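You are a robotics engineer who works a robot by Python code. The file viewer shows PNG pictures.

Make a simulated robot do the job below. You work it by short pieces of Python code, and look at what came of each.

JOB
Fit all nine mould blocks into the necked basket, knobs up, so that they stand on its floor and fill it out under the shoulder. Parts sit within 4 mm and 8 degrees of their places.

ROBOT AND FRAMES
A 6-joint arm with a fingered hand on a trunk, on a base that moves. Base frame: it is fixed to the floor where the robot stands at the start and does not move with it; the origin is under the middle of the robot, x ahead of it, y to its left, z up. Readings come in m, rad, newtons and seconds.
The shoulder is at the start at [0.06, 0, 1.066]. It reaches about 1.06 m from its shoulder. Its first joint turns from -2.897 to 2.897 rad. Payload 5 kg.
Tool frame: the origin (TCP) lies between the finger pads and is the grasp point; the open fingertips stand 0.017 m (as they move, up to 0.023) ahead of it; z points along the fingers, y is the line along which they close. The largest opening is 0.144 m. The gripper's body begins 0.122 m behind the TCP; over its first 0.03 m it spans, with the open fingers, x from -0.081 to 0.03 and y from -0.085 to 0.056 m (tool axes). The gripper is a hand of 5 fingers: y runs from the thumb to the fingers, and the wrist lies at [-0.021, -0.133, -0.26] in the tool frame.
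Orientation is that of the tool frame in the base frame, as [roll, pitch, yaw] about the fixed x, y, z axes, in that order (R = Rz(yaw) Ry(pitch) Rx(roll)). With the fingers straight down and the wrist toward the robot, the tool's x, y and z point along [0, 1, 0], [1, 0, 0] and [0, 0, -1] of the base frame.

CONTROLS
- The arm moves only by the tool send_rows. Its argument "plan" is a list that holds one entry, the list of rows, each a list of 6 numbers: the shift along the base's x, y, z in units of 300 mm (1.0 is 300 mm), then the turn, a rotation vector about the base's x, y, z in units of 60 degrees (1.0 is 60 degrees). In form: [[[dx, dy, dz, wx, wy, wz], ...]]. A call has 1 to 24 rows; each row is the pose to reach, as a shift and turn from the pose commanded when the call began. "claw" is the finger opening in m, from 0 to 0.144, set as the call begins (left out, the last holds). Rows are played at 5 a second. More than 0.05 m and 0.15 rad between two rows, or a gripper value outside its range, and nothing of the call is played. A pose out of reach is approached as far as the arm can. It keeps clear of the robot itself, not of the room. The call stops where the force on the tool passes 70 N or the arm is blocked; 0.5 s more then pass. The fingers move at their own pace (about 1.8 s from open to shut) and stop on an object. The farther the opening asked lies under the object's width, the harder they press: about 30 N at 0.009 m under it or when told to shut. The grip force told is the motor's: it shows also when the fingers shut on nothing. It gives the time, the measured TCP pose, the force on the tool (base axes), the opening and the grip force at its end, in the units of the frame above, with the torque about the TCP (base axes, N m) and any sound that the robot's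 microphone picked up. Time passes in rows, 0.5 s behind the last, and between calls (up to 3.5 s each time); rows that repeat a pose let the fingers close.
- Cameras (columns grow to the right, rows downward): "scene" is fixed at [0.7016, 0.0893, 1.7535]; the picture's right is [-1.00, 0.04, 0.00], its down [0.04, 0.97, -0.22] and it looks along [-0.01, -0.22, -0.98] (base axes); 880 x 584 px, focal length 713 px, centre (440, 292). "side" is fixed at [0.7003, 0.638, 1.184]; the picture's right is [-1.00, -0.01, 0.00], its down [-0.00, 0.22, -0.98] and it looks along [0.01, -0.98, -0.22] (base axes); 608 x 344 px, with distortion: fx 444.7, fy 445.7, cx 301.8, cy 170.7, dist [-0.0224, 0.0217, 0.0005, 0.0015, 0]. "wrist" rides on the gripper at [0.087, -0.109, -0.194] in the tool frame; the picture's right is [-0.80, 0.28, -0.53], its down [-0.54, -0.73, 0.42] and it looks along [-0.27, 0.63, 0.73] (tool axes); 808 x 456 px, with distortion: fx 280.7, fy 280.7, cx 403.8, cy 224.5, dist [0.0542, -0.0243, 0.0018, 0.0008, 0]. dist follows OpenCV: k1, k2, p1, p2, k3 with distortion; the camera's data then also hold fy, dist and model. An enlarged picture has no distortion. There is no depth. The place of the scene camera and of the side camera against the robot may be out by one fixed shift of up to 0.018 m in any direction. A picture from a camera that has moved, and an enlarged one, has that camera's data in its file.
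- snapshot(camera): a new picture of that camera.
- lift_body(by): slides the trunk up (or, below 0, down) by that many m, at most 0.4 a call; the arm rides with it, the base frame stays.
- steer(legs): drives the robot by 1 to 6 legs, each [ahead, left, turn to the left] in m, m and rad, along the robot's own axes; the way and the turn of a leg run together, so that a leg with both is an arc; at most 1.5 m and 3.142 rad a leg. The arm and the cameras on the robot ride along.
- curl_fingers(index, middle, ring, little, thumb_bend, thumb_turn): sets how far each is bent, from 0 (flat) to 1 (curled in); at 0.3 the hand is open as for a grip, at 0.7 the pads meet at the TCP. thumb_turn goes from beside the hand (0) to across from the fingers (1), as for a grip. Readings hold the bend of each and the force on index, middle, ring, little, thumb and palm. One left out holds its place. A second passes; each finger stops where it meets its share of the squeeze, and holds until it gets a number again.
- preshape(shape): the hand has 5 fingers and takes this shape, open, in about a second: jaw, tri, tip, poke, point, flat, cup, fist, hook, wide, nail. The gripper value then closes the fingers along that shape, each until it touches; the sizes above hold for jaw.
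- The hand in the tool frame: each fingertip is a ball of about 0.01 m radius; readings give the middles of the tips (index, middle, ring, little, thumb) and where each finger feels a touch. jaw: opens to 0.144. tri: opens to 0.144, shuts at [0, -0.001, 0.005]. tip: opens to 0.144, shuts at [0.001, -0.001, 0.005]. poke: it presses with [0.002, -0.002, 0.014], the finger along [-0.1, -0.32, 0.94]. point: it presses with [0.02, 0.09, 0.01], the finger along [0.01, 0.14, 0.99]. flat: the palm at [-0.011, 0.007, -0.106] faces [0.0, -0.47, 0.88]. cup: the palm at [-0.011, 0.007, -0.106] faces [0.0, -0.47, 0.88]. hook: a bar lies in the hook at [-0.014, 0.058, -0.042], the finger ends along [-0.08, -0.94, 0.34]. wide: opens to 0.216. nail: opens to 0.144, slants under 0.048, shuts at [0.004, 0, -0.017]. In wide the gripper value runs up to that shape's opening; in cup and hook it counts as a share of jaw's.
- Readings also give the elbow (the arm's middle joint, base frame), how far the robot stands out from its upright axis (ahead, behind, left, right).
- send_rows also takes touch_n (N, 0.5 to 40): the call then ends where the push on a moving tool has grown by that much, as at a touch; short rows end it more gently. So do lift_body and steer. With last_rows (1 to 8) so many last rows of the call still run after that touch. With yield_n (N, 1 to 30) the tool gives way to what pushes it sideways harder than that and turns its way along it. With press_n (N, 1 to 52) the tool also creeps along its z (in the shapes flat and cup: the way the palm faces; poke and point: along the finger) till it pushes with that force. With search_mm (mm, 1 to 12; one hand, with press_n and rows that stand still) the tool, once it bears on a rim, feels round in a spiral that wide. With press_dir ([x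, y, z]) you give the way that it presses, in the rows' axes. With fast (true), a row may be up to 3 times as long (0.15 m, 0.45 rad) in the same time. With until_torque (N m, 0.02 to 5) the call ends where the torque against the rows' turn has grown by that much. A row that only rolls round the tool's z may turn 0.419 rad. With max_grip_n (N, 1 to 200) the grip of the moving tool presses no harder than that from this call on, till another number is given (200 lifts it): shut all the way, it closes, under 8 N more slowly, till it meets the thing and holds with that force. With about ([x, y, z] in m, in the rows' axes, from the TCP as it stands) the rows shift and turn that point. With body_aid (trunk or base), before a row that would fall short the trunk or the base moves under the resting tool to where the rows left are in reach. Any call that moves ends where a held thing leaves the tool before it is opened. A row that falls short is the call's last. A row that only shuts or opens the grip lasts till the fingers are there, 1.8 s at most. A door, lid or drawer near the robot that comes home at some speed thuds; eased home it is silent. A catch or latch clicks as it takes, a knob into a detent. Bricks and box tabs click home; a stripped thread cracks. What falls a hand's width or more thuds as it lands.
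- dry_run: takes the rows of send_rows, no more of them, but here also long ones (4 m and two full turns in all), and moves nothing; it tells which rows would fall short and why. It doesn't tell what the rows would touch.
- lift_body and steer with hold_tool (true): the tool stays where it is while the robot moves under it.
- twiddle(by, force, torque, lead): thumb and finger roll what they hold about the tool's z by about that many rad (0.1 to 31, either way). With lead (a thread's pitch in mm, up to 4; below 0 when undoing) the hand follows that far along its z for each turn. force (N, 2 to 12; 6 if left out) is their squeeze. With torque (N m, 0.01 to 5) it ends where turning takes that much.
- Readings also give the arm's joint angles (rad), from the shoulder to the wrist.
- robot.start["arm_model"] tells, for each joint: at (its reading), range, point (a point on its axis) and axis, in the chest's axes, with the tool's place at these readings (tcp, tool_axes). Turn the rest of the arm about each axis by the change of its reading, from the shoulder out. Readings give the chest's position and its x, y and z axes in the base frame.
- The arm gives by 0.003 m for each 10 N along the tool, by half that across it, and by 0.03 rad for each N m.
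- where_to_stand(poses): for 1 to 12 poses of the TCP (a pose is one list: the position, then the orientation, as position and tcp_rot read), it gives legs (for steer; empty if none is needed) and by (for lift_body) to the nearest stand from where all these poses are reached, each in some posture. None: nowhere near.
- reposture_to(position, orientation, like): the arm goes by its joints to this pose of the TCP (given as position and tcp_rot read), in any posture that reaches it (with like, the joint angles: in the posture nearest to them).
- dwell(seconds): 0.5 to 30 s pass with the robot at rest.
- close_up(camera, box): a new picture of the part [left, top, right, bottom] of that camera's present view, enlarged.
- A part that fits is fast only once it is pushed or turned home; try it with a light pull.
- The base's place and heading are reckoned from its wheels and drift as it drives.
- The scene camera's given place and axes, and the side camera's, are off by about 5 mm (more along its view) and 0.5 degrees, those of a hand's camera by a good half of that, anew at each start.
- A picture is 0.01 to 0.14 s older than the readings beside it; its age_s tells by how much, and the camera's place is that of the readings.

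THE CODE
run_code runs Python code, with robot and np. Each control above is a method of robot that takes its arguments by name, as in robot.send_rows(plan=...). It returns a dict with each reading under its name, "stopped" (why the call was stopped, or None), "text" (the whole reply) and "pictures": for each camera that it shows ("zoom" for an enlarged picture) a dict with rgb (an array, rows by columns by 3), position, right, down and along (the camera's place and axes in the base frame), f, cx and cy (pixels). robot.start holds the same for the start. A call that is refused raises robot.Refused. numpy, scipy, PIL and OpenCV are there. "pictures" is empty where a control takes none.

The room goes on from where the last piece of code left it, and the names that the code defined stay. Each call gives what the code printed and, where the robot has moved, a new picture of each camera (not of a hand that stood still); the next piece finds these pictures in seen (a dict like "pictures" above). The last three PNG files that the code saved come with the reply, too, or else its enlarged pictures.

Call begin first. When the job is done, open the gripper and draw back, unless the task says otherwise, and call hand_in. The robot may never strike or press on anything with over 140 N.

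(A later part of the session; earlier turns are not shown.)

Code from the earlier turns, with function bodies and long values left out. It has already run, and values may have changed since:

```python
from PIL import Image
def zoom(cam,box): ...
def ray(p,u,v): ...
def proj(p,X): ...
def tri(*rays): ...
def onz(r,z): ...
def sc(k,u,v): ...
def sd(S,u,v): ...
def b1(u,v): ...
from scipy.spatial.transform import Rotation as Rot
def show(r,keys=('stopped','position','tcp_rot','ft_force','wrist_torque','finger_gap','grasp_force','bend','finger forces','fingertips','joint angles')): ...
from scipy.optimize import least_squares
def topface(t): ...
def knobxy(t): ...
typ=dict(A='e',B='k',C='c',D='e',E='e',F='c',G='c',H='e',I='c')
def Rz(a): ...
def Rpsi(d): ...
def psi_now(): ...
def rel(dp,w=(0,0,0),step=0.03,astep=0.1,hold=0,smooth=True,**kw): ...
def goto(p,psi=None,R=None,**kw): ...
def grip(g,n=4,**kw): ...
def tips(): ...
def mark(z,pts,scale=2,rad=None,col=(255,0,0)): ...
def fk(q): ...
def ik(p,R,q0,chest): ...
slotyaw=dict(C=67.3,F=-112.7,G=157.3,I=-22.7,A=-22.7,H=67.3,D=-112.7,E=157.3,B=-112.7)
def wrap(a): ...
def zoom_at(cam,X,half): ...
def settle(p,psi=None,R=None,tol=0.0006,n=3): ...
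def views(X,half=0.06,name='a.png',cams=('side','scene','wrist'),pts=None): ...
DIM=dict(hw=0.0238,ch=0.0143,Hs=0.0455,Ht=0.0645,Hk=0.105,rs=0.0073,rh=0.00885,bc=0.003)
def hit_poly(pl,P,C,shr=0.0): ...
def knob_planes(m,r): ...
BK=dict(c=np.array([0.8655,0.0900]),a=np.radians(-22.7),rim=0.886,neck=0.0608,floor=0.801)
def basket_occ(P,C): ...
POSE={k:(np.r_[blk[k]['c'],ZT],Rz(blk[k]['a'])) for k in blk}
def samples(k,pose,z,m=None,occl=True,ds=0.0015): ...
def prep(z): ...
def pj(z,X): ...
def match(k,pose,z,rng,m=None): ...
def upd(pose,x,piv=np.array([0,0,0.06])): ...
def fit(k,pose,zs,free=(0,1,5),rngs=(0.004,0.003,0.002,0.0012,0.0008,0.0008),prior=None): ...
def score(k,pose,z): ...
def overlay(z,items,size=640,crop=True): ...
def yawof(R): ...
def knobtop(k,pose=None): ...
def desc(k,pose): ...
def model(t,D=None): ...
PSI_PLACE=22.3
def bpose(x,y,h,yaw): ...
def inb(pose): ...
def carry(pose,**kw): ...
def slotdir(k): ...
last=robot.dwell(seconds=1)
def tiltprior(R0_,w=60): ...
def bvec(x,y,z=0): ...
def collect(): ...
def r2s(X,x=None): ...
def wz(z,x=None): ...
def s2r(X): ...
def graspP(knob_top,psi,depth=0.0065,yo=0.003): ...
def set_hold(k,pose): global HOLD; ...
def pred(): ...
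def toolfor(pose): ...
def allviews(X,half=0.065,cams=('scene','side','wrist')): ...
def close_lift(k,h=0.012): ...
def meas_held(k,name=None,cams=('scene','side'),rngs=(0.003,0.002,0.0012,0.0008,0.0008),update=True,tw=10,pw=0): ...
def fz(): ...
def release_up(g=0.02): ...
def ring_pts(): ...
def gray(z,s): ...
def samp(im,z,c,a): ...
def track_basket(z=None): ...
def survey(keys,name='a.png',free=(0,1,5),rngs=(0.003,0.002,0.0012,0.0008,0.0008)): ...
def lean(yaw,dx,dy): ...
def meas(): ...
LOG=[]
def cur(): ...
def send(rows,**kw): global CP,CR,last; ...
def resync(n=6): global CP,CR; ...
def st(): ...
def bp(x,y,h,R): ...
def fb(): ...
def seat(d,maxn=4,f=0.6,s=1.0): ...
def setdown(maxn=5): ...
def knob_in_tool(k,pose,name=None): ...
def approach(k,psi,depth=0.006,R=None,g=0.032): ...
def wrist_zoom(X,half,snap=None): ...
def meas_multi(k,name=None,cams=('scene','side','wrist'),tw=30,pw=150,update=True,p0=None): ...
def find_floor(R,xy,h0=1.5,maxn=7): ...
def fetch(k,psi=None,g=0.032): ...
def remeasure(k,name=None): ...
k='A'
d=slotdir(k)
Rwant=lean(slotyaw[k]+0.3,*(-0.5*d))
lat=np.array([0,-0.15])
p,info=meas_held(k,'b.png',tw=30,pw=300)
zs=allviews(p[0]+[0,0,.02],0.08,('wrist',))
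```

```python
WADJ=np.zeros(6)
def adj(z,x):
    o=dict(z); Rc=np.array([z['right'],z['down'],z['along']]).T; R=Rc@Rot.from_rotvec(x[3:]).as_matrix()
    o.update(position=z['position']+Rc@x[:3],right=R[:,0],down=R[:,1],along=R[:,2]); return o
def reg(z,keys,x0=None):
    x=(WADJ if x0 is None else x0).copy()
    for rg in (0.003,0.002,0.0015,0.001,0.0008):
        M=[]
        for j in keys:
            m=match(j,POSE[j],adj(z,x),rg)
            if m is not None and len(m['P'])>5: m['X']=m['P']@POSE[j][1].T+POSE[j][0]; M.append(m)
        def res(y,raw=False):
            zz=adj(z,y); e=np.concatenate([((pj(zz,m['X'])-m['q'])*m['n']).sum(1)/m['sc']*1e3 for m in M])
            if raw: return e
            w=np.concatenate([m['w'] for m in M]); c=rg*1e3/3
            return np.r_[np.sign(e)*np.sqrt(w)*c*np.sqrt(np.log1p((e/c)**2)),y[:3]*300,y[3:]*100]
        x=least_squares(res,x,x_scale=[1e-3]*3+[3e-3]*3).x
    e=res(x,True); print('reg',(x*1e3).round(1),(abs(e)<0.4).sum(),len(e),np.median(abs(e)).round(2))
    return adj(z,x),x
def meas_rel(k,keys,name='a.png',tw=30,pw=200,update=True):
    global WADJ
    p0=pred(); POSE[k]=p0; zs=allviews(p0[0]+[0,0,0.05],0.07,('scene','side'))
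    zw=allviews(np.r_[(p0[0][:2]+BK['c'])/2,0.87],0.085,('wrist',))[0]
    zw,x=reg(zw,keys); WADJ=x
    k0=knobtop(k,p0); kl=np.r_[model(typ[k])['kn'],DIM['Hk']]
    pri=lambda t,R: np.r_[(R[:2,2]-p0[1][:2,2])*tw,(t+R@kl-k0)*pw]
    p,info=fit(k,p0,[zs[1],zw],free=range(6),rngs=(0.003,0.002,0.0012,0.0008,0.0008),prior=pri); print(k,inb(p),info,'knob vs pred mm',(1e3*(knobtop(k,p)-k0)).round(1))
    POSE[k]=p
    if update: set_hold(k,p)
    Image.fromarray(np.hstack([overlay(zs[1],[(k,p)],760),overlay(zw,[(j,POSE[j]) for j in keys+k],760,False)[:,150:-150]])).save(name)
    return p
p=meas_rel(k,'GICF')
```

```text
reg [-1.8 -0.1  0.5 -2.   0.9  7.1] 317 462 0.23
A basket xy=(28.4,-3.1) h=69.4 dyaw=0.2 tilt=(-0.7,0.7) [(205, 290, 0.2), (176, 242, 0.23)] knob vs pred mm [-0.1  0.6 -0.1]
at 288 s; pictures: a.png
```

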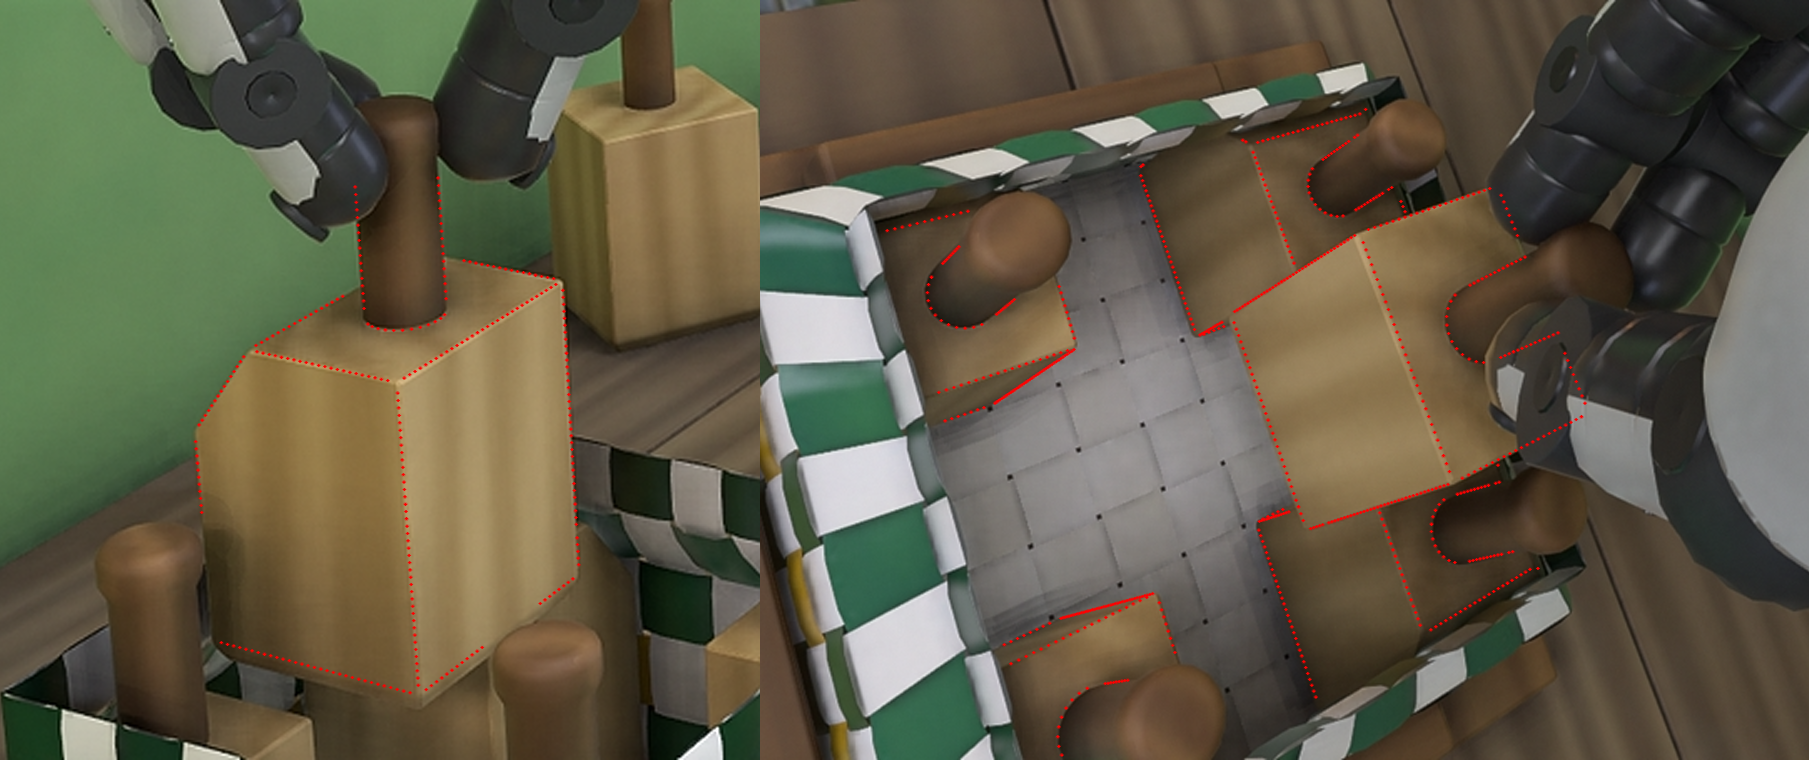

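```python
carry(bp(*(d*28+lat),69,Rwant),hold=4); st()
p=meas_rel(k,'GICF')
def bxy(p): return ((p[0]-np.r_[BK['c'],BK['floor']])@Rz(BK['a'])*1e3)
if abs(bxy(p)[1]-lat[1])<1.5:
    carry(bp(*(d*28+lat),55,Rwant),step=0.003,hold=4,touch_n=2.5); st()
    p=meas_rel(k,'GICF','b.png',update=False)
```

```text
t 288.7 cmd [0.8816 0.0957 0.9894] err [-1.7 -0.5 -0.5] psi 20.5 Fb [-0.05  0.21 -0.62] gap 0.0058 gf 8.3 ff [7.8, 4.8, 8.6]
reg [-1.1  0.6  0.7  0.5  0.6  1.1] 300 461 0.21
A basket xy=(29.2,-0.7) h=69.4 dyaw=0.7 tilt=(-0.8,0.1) [(215, 288, 0.18), (175, 241, 0.18)] knob vs pred mm [ 0.4 -0.7  0.4]
t 291.3 cmd [0.8812 0.0964 0.975 ] err [-0.5 -0.1  1.7] psi 20.1 Fb [ 0.01 -0.18 -0.96] gap 0.0057 gf 7.5 ff [7.9, 4.2, 8.2]
reg [-1.3 -0.   1.   0.4  1.5  2.3] 302 449 0.24
A basket xy=(28.3,-0.2) h=55.2 dyaw=-0.8 tilt=(-0.6,0.4) [(202, 250, 0.14), (181, 242, 0.15)] knob vs pred mm [0.3 0.6 0.2]
at 291 s; pictures: scene, wrist, side, a.png, b.png
```

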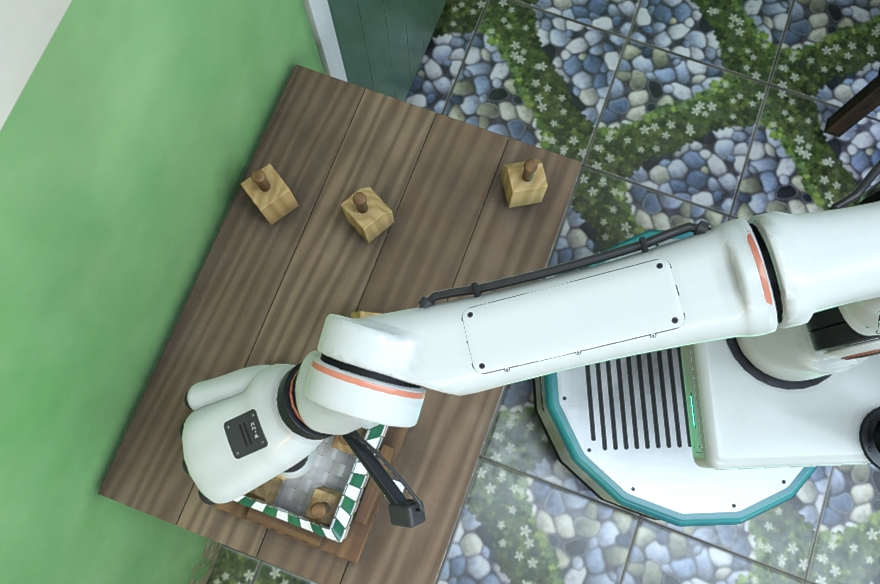

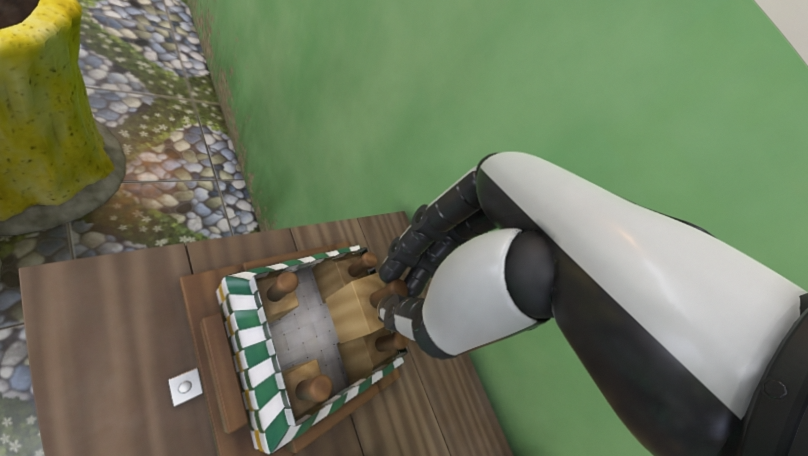

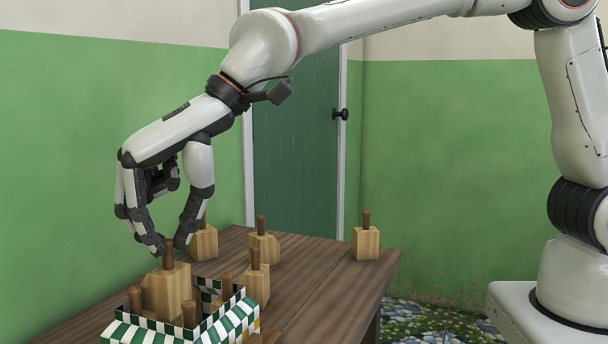

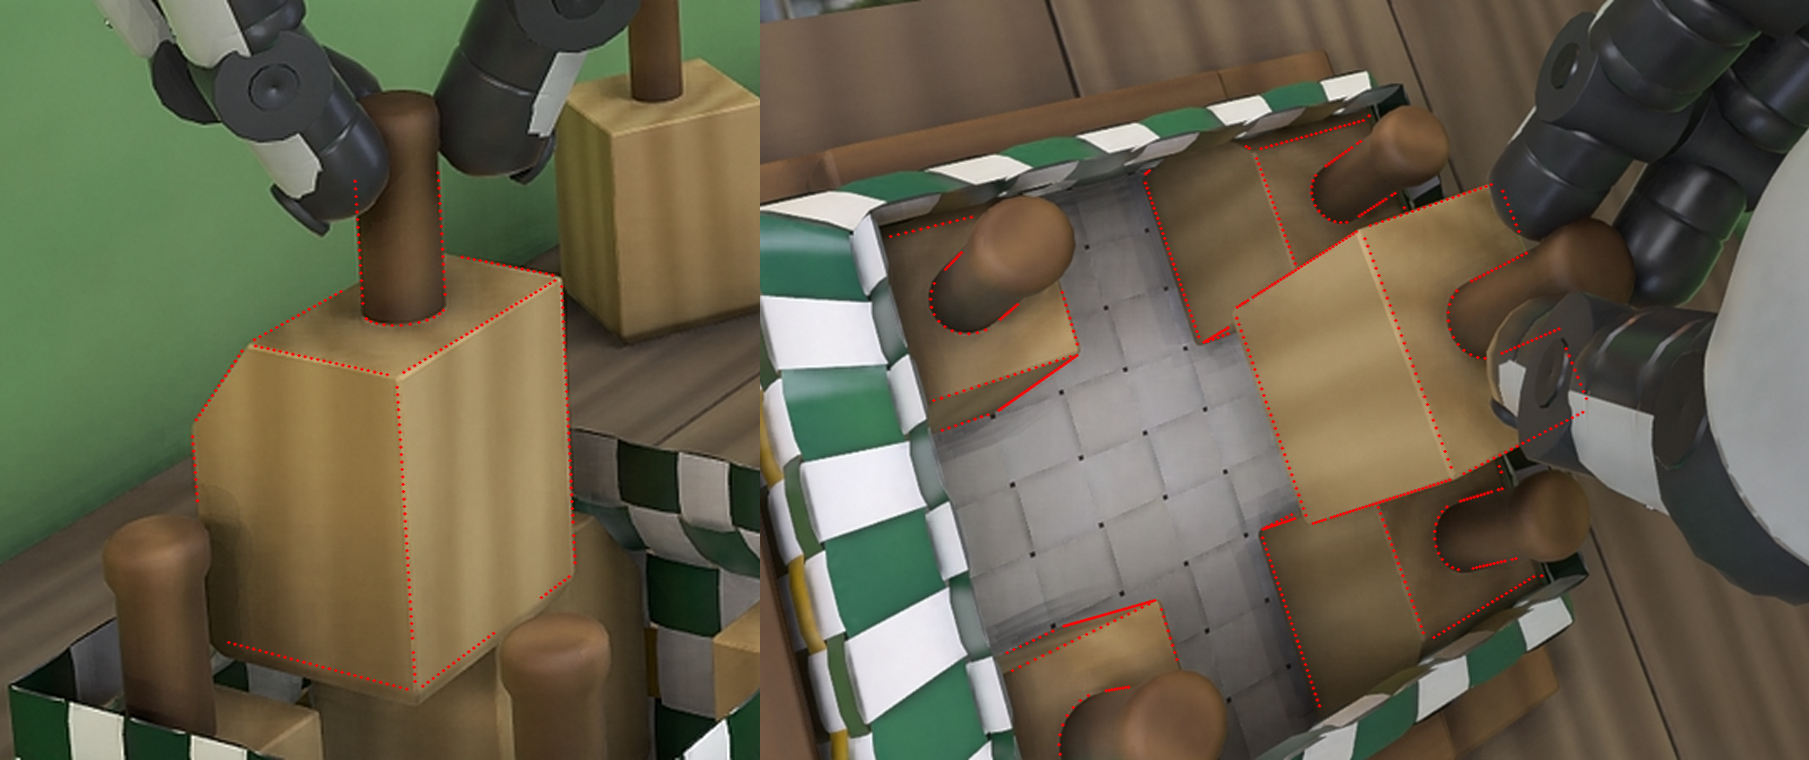

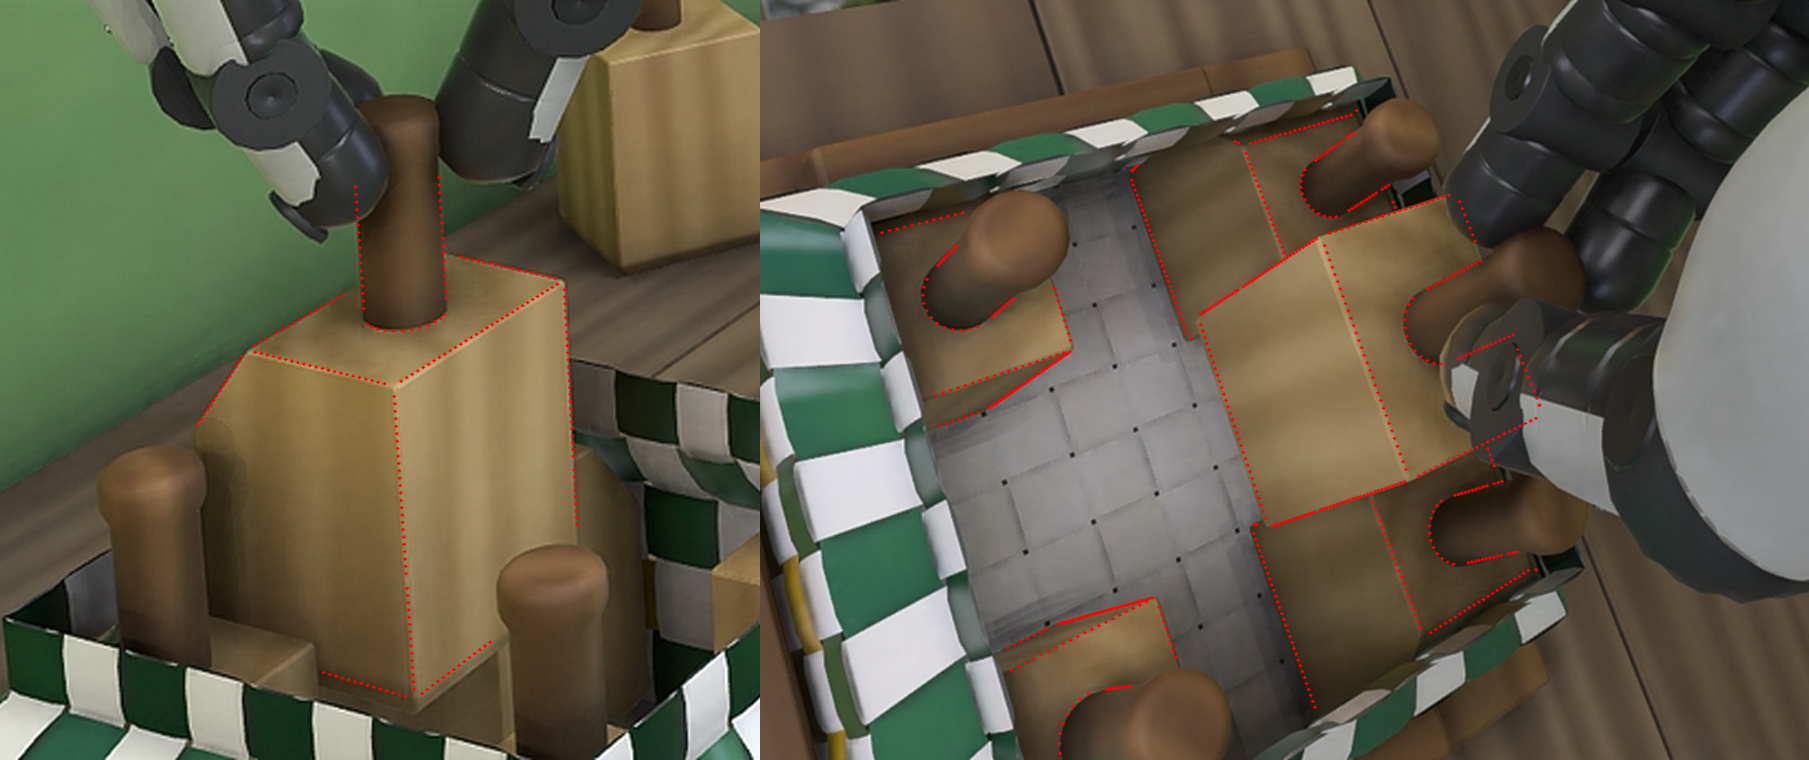

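```python
set_hold(k,p)
carry(bp(*(d*29+lat),5,Rwant),step=0.006,hold=4,touch_n=2.5); st()
if not last['stopped']:
    hf=find_floor(Rwant,d*30+lat,h0=1.8)
    rel([0,0,0.0017],hold=5); st()
p=meas_rel(k,'GICF',update=False)
```

```text
t 294.9 cmd [0.8818 0.0952 0.9248] err [ 0.4 -0.1  1.1] psi 21.1 Fb [-0.04  0.2  -1.15] gap 0.0054 gf 7.8 ff [7.0, 4.5, 7.8]
t 296.2 cmd [0.8827 0.0948 0.9216] err [0.2 0.9 0.9] psi 21.1 Fb [-0.04  0.11 -1.03] gap 0.0054 gf 7.8 ff [7.1, 4.6, 7.9]
t 297.5 cmd [0.8827 0.0948 0.9209] err [ 0.4 -0.5  0. ] psi 21.1 Fb [ 0.09 -0.37 -0.92] gap 0.0054 gf 8.0 ff [6.8, 4.7, 8.1]
t 298.8 cmd [0.8827 0.0948 0.9202] err [0.7 0.3 0.2] psi 21.1 Fb [ 0.05 -0.24  0.24] gap 0.0055 gf 8.4 ff [7.2, 4.8, 8.2]
floor at predicted h 0.4
t 300.1 cmd [0.8827 0.0948 0.9219] err [-0.9  0.6 -0.2] psi 21.1 Fb [ 0.1   0.06 -1.09] gap 0.0055 gf 8.0 ff [7.0, 4.6, 8.0]
reg [-1.9 -0.4  1.4 -3.2  3.1  7.2] 310 411 0.2
A basket xy=(29.4,-0.7) h=0.6 dyaw=0.9 tilt=(0.2,0.3) [(81, 109, 0.16), (192, 242, 0.08)] knob vs pred mm [ 0.7 -0.3 -1.4]
at 300 s; pictures: scene, wrist, side, a.png
```

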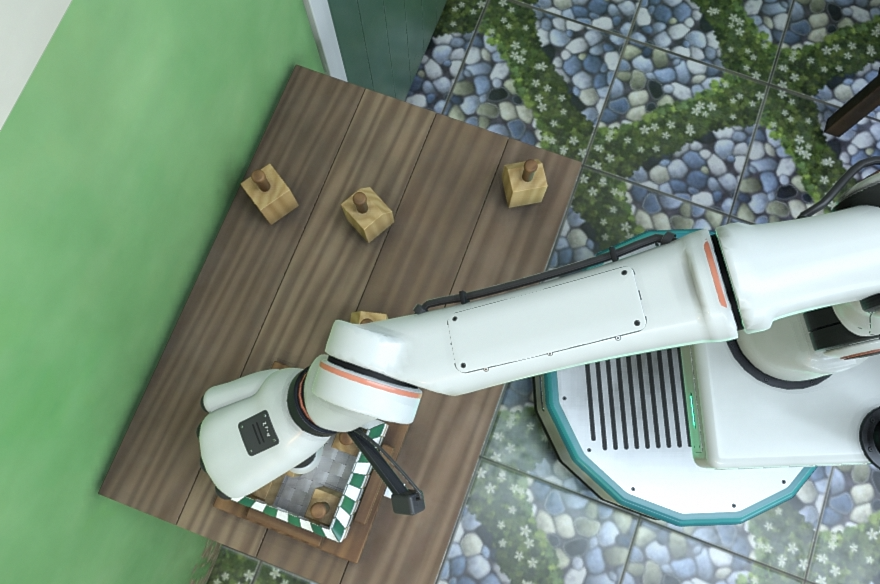

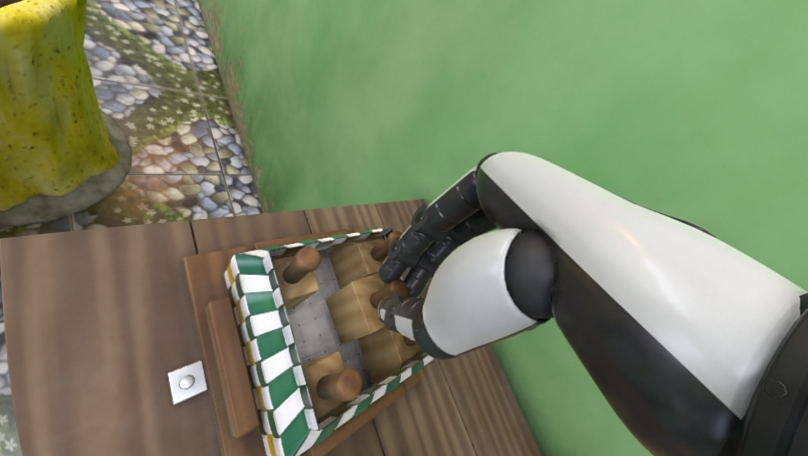

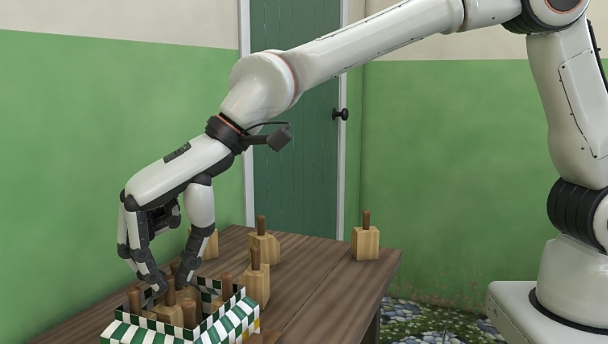

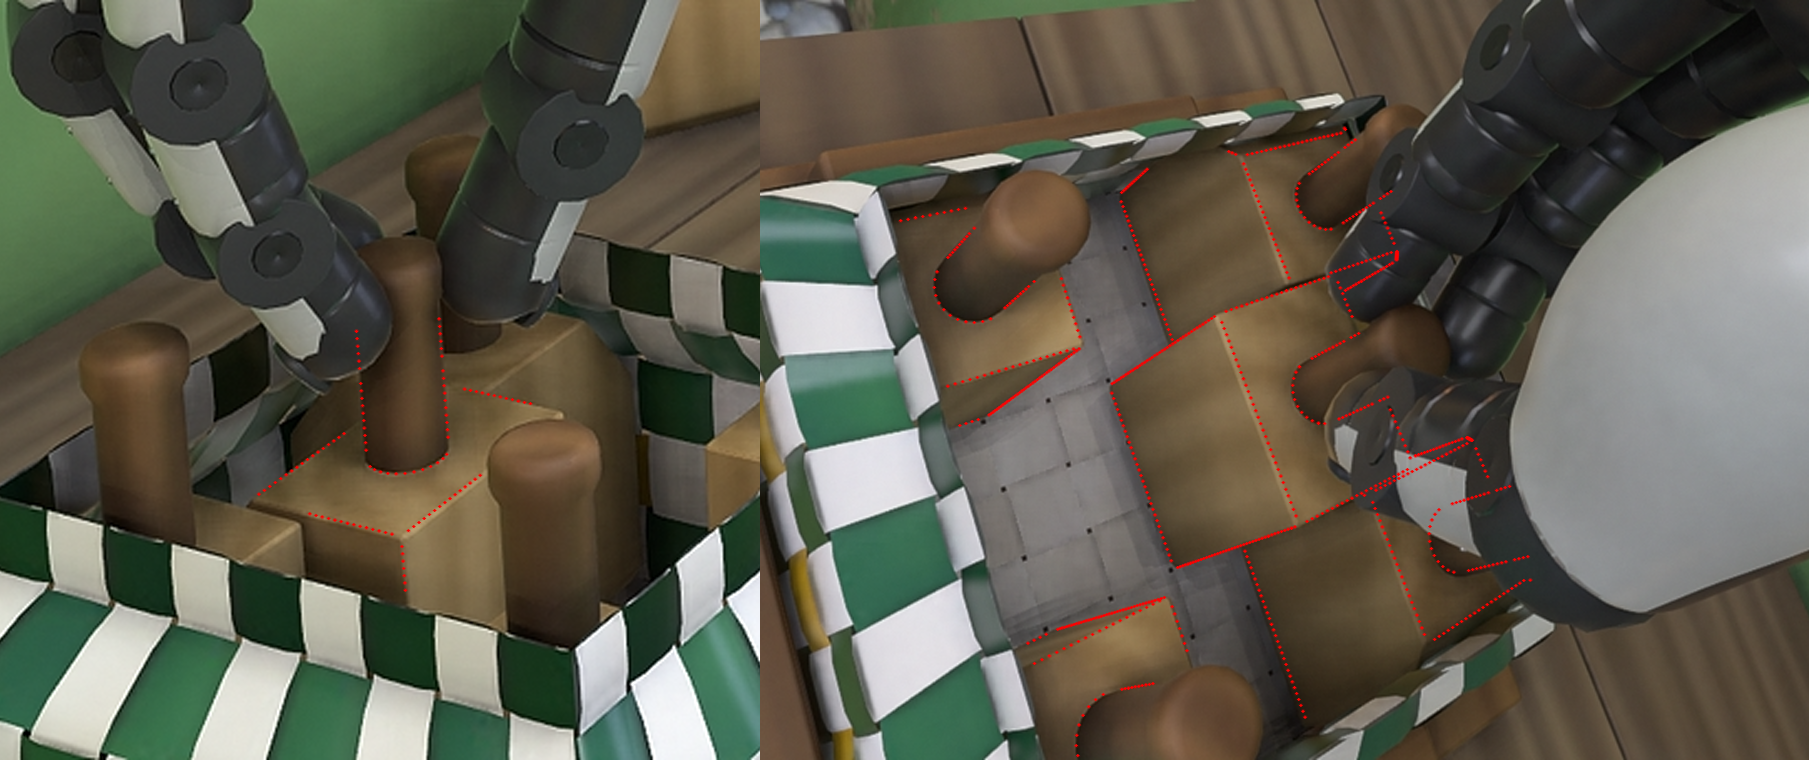

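```python
rel(bvec(9,0.2,0.2),step=0.004,hold=4,touch_n=3); st()
if not last['stopped']:
    rel(bvec(9.5,0),step=0.004,hold=5,touch_n=3); st()
    seat(d,maxn=5); print(inb(pred()))
p=meas_rel(k,'GICF',update=False)
```

```text
t 302.1 cmd [0.8911 0.0915 0.9221] err [-0.5 -0.  -0.8] psi 21.1 Fb [-0.14  0.07 -0.64] gap 0.0055 gf 7.7 ff [7.1, 4.6, 8.0]
t 304.3 cmd [0.8999 0.0879 0.9221] err [ 0.2 -0.7 -0.3] psi 21.1 Fb [-0.08  0.19 -0.93] gap 0.0055 gf 8.3 ff [7.3, 4.5, 7.9]
t 305.6 cmd [0.9008 0.0875 0.9221] err [ 0.4 -0.7  0.4] psi 21.1 Fb [ 0.18  0.11 -0.79] gap 0.0055 gf 7.7 ff [7.2, 4.4, 7.9]
t 306.9 cmd [0.9017 0.0871 0.9221] err [ 0.4 -0.8  1. ] psi 21.1 Fb [-0.08  0.2  -0.73] gap 0.0054 gf 8.2 ff [7.3, 4.6, 7.9]
t 308.2 cmd [0.9026 0.0867 0.9221] err [-0.3 -1.6 -0.3] psi 21.1 Fb [-0.36  0.21 -1.01] gap 0.0054 gf 8.0 ff [7.2, 4.3, 8.1]
t 309.5 cmd [0.9036 0.0863 0.9221] err [-0.3  0.2 -0.6] psi 21.1 Fb [-0.46 -0.07 -0.75] gap 0.0054 gf 7.9 ff [7.0, 4.2, 8.2]
t 310.8 cmd [0.9045 0.0859 0.9221] err [-0.4 -0.4  0.9] psi 21.1 Fb [-0.36  0.11 -1.26] gap 0.0054 gf 7.8 ff [6.9, 4.0, 8.1]
basket xy=(53.5,-0.1) h=2.3 dyaw=0.3 tilt=(-0.5,0.0)
reg [-1.   0.3  1.2 -4.4  1.7  9.1] 371 560 0.27
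A basket xy=(49.0,0.4) h=0.8 dyaw=0.3 tilt=(2.0,-0.9) [(70, 128, 0.29), (161, 207, 0.09)] knob vs pred mm [-0.3 -1.2 -1.3]
at 311 s; pictures: scene, wrist, side, a.png
```

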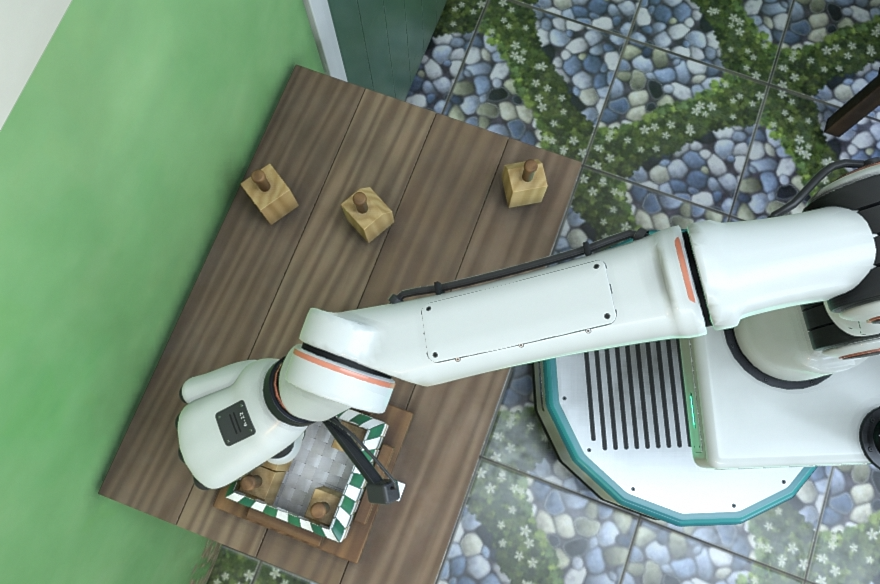

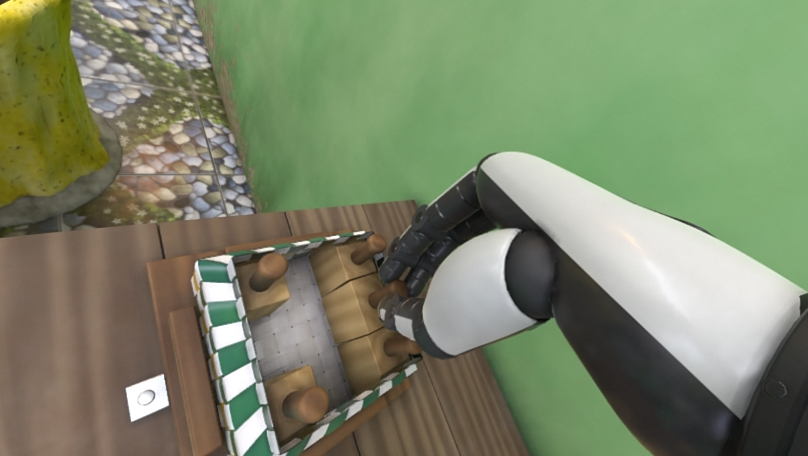

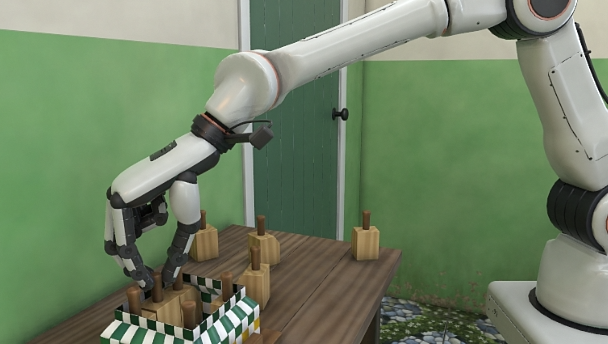

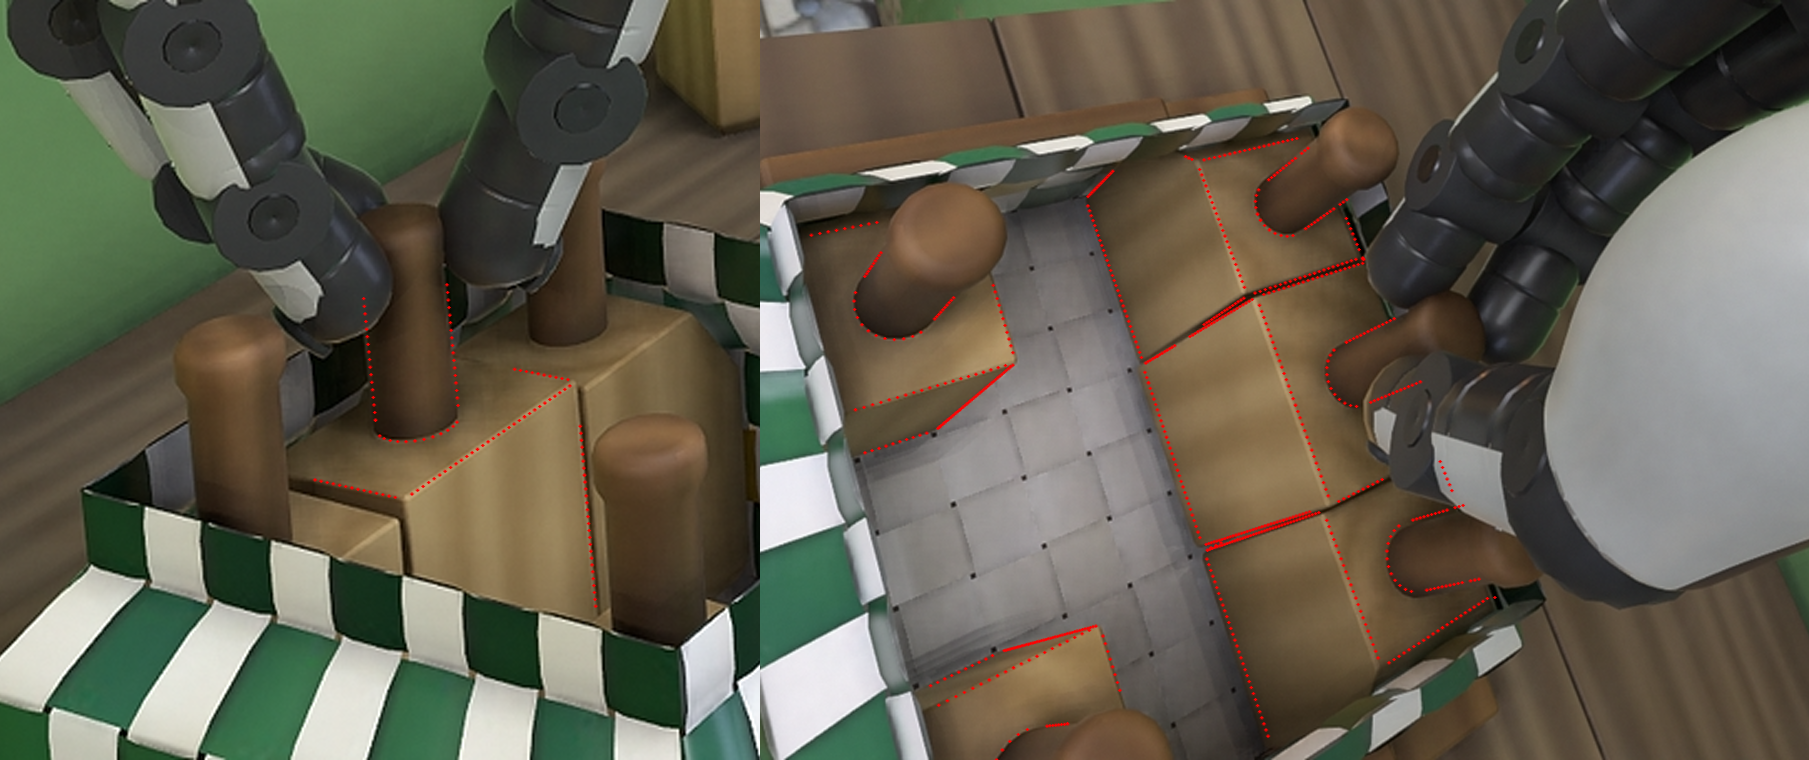

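```python
rel(bvec(-2.0,0.5),hold=5); st()
p=meas_rel(k,'GICF',update=False)
rel([0,0,-0.001],hold=5); st()
setdown()
release_up(0.016)
goto([0.80,-0.15,1.02],30,hold=2); st()
POSE[k]=bpose(*(d*49.5),0,slotyaw[k])
zs=survey('GICFA')
```

```text
t 312.1 cmd [0.9028 0.0872 0.9221] err [-0.2 -0.7  0.4] psi 21.1 Fb [-0.24  0.17 -0.6 ] gap 0.0054 gf 8.1 ff [6.7, 4.4, 8.0]
reg [-1.5 -0.   1.9 -2.9  2.2  6.7] 355 549 0.28
A basket xy=(49.6,0.5) h=0.5 dyaw=0.8 tilt=(0.9,-0.3) [(96, 145, 0.22), (137, 193, 0.12)] knob vs pred mm [ 0.5 -0.7 -1.7]
t 313.4 cmd [0.9028 0.0872 0.9211] err [-0.3 -1.   1. ] psi 21.1 Fb [-0.3  -0.09 -0.78] gap 0.0054 gf 7.9 ff [6.9, 4.4, 7.8]
t 314.7 cmd [0.9028 0.0872 0.9204] err [ 0.1 -0.9  1.5] psi 21.1 Fb [-0.82  0.4   1.04] gap 0.0054 gf 7.9 ff [7.3, 4.2, 8.4]
t 316.9 cmd [0.9028 0.0872 0.9204] err [-0.   0.1  0.4] psi 21.1 Fb [-0.2   0.14  0.02] gap 0.0161 gf 0.1 ff [0.0, 0.0, 0.1]
t 323.2 cmd [ 0.8  -0.15  1.02] err [-1.1 -1.2  1.2] psi 30.0 Fb [-0.23 -0.22 -0.25] gap 0.0161 gf 0.1 ff [0.1, 0.0, 0.0]
basket shift mm [0.7 0.5] yaw -22.69 res 0.38
G basket xy=(-49.1,-49.4) h=0.0 dyaw=0.2 tilt=(0.0,0.0) [(52, 56, 0.04), (47, 69, 0.2)]
I basket xy=(49.9,50.0) h=0.0 dyaw=1.3 tilt=(0.0,0.0) [(78, 139, 0.32), (34, 52, 0.26)]
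C basket xy=(-49.3,49.5) h=0.0 dyaw=-1.0 tilt=(0.0,0.0) [(126, 132, 0.08), (21, 24, 0.29)]
F basket xy=(49.9,-48.9) h=0.0 dyaw=0.7 tilt=(0.0,0.0) [(135, 150, 0.18), (59, 138, 0.42)]
A basket xy=(50.2,0.4) h=0.0 dyaw=0.3 tilt=(0.0,0.0) [(189, 210, 0.11), (122, 155, 0.19)]
at 323 s; pictures: scene, wrist, side, a.png
```

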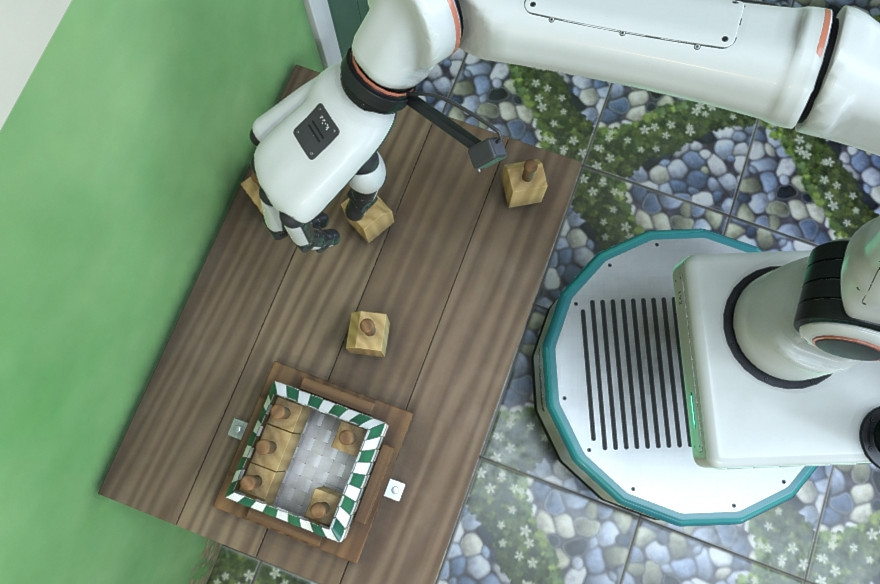

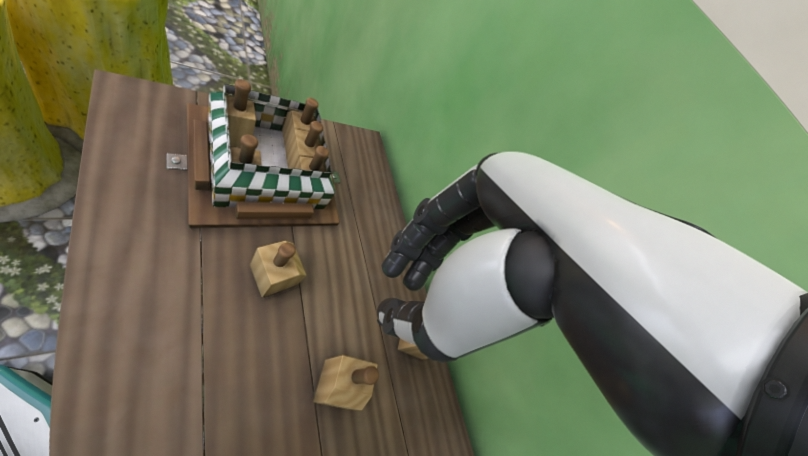

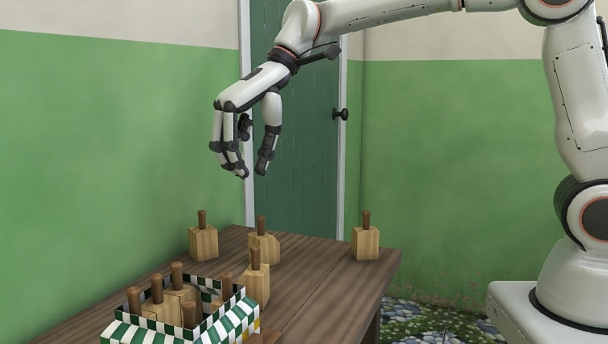

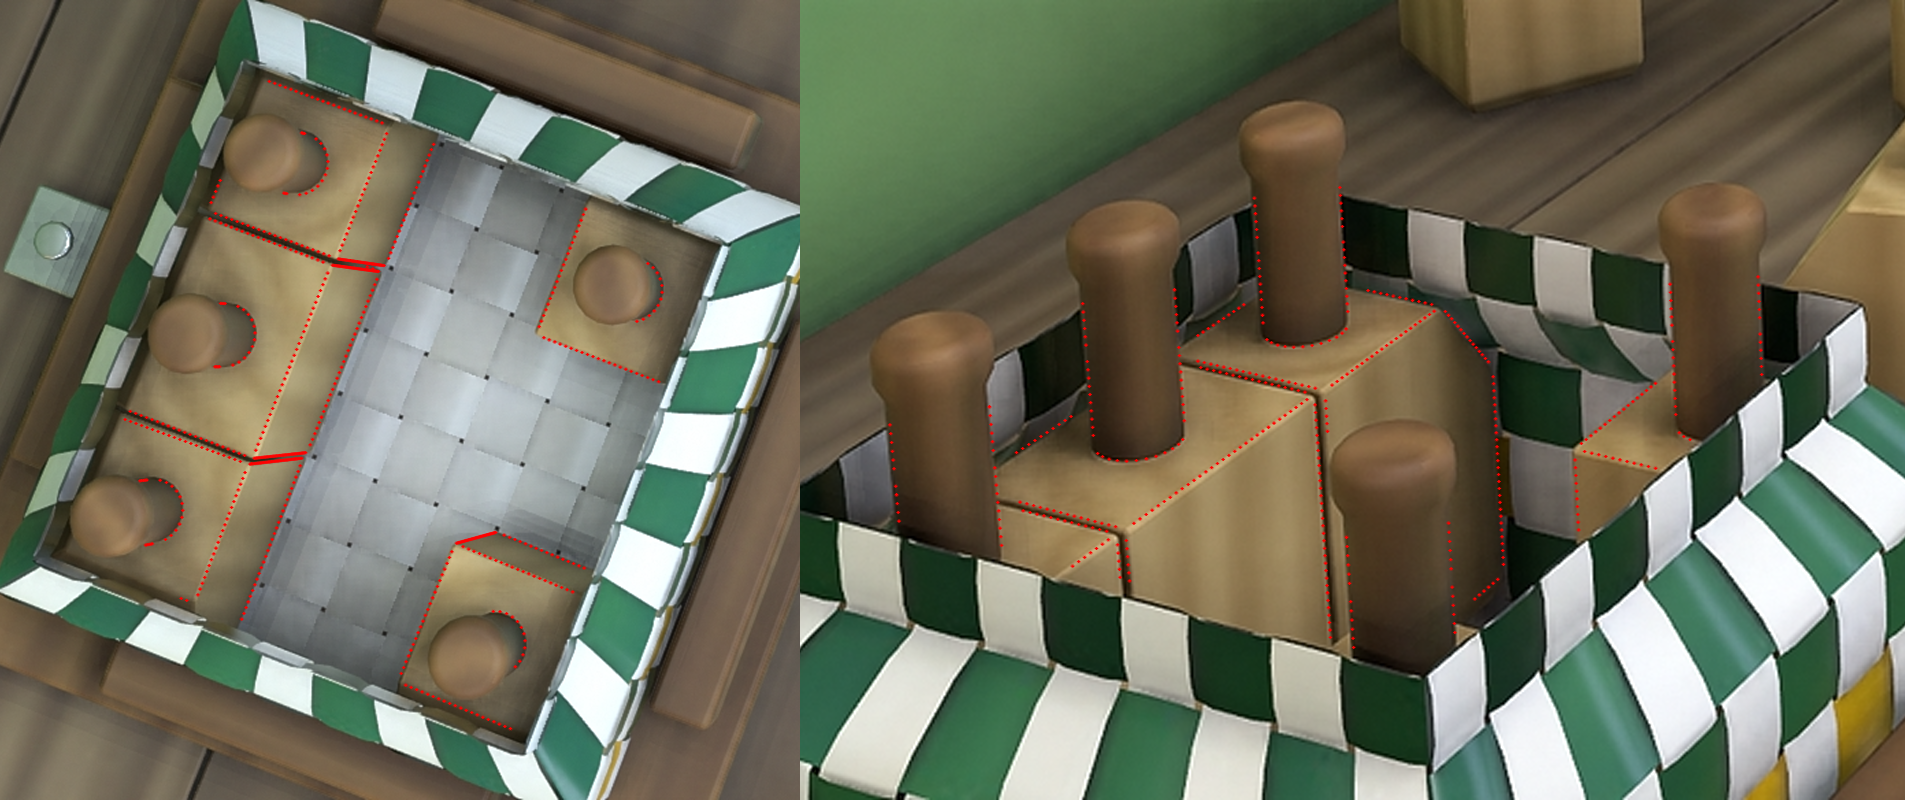

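```python
def fetch(k,psi_place,g=0.032,stage=(0.83,-0.12,1.04),psi=None):
    psi=psi_place-wrap(slotyaw[k]-yawof(POSE[k][1])) if psi is None else psi; print('psi',psi)
    tg=approach(k,psi,g=g,depth=0.005)
    if tg is None: return False
    if not close_lift(k): print('no grip'); return False
    rel([0,0,0.12],step=0.025)
    goto(stage,psi_place,step=0.025,astep=0.08,hold=3); st()
    p,info=meas_held(k,'a.png',rngs=(0.005,0.004,0.003,0.002,0.0012,0.0008,0.0008))
    return True
print((np.mean(LOG[-25:],0)*1e3).round(1))
k='E'; ok=fetch(k,-5,stage=(0.80,-0.15,1.04))
```

```text
[-0.1 -0.4  0.4  1.8  1.2 -1.7]
psi 56.69932027888092
E t=[ 0.7874 -0.2363  0.7886] yaw=-140.7 tilt=(0.0,0.0) knob=[ 0.7923 -0.2323  0.8936] [(229, 356, 0.24), (189, 244, 0.22)] moved mm 0.1
t 328.2 cmd [ 0.7897 -0.2193  0.9063] err [ 0.5 -1.   0.6] psi 56.7 Fb [-0.26 -0.16 -0.29] gap 0.0306 gf 0.1 ff [0.0, 0.0, 0.1]
knob in tool [0.6683 2.629  6.5046] [(271, 347, 0.21)]
knob in tool [-0.1353  1.0443  6.5044] [(276, 347, 0.19)]
t 332.2 cmd [ 0.7905 -0.2176  0.9063] err [-1.6 -0.6  1.5] psi 56.7 Fb [ 0.08 -0.08  0.16] gap 0.009 gf 7.8 ff [2.8, 3.5, 5.4]
[[0.0059, 0.0077, 0.0067], [-0.0075, 0.004, 0.0061], None, None, [0.0006, -0.0075, 0.0065]]
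E basket xy=(52.7,-331.0) h=-16.2 dyaw=-33.1 tilt=(0.3,-0.7) [(212, 361, 0.15), (213, 242, 0.11)] knob vs pred mm [-0.1 -1.1 -0. ]
t 333.7 cmd [ 0.7905 -0.2176  0.9183] err [-1.4 -1.1  1.4] psi 56.7 Fb [ 0.33  0.15 -0.79] gap 0.0073 gf 7.9 ff [3.2, 4.0, 6.0]
t 340.5 cmd [ 0.8  -0.15  1.04] err [-0.7 -1.9  2.2] psi -5.0 Fb [-0.22  0.29 -0.97] gap 0.0087 gf 7.7 ff [3.0, 4.6, 5.8]
E basket xy=(33.9,-261.6) h=118.9 dyaw=-4.5 tilt=(0.5,1.8) [(240, 341, 0.17), (236, 354, 0.15)] knob vs pred mm [3.4 0.8 1.1]
at 341 s; pictures: scene, wrist, side, a.png
```

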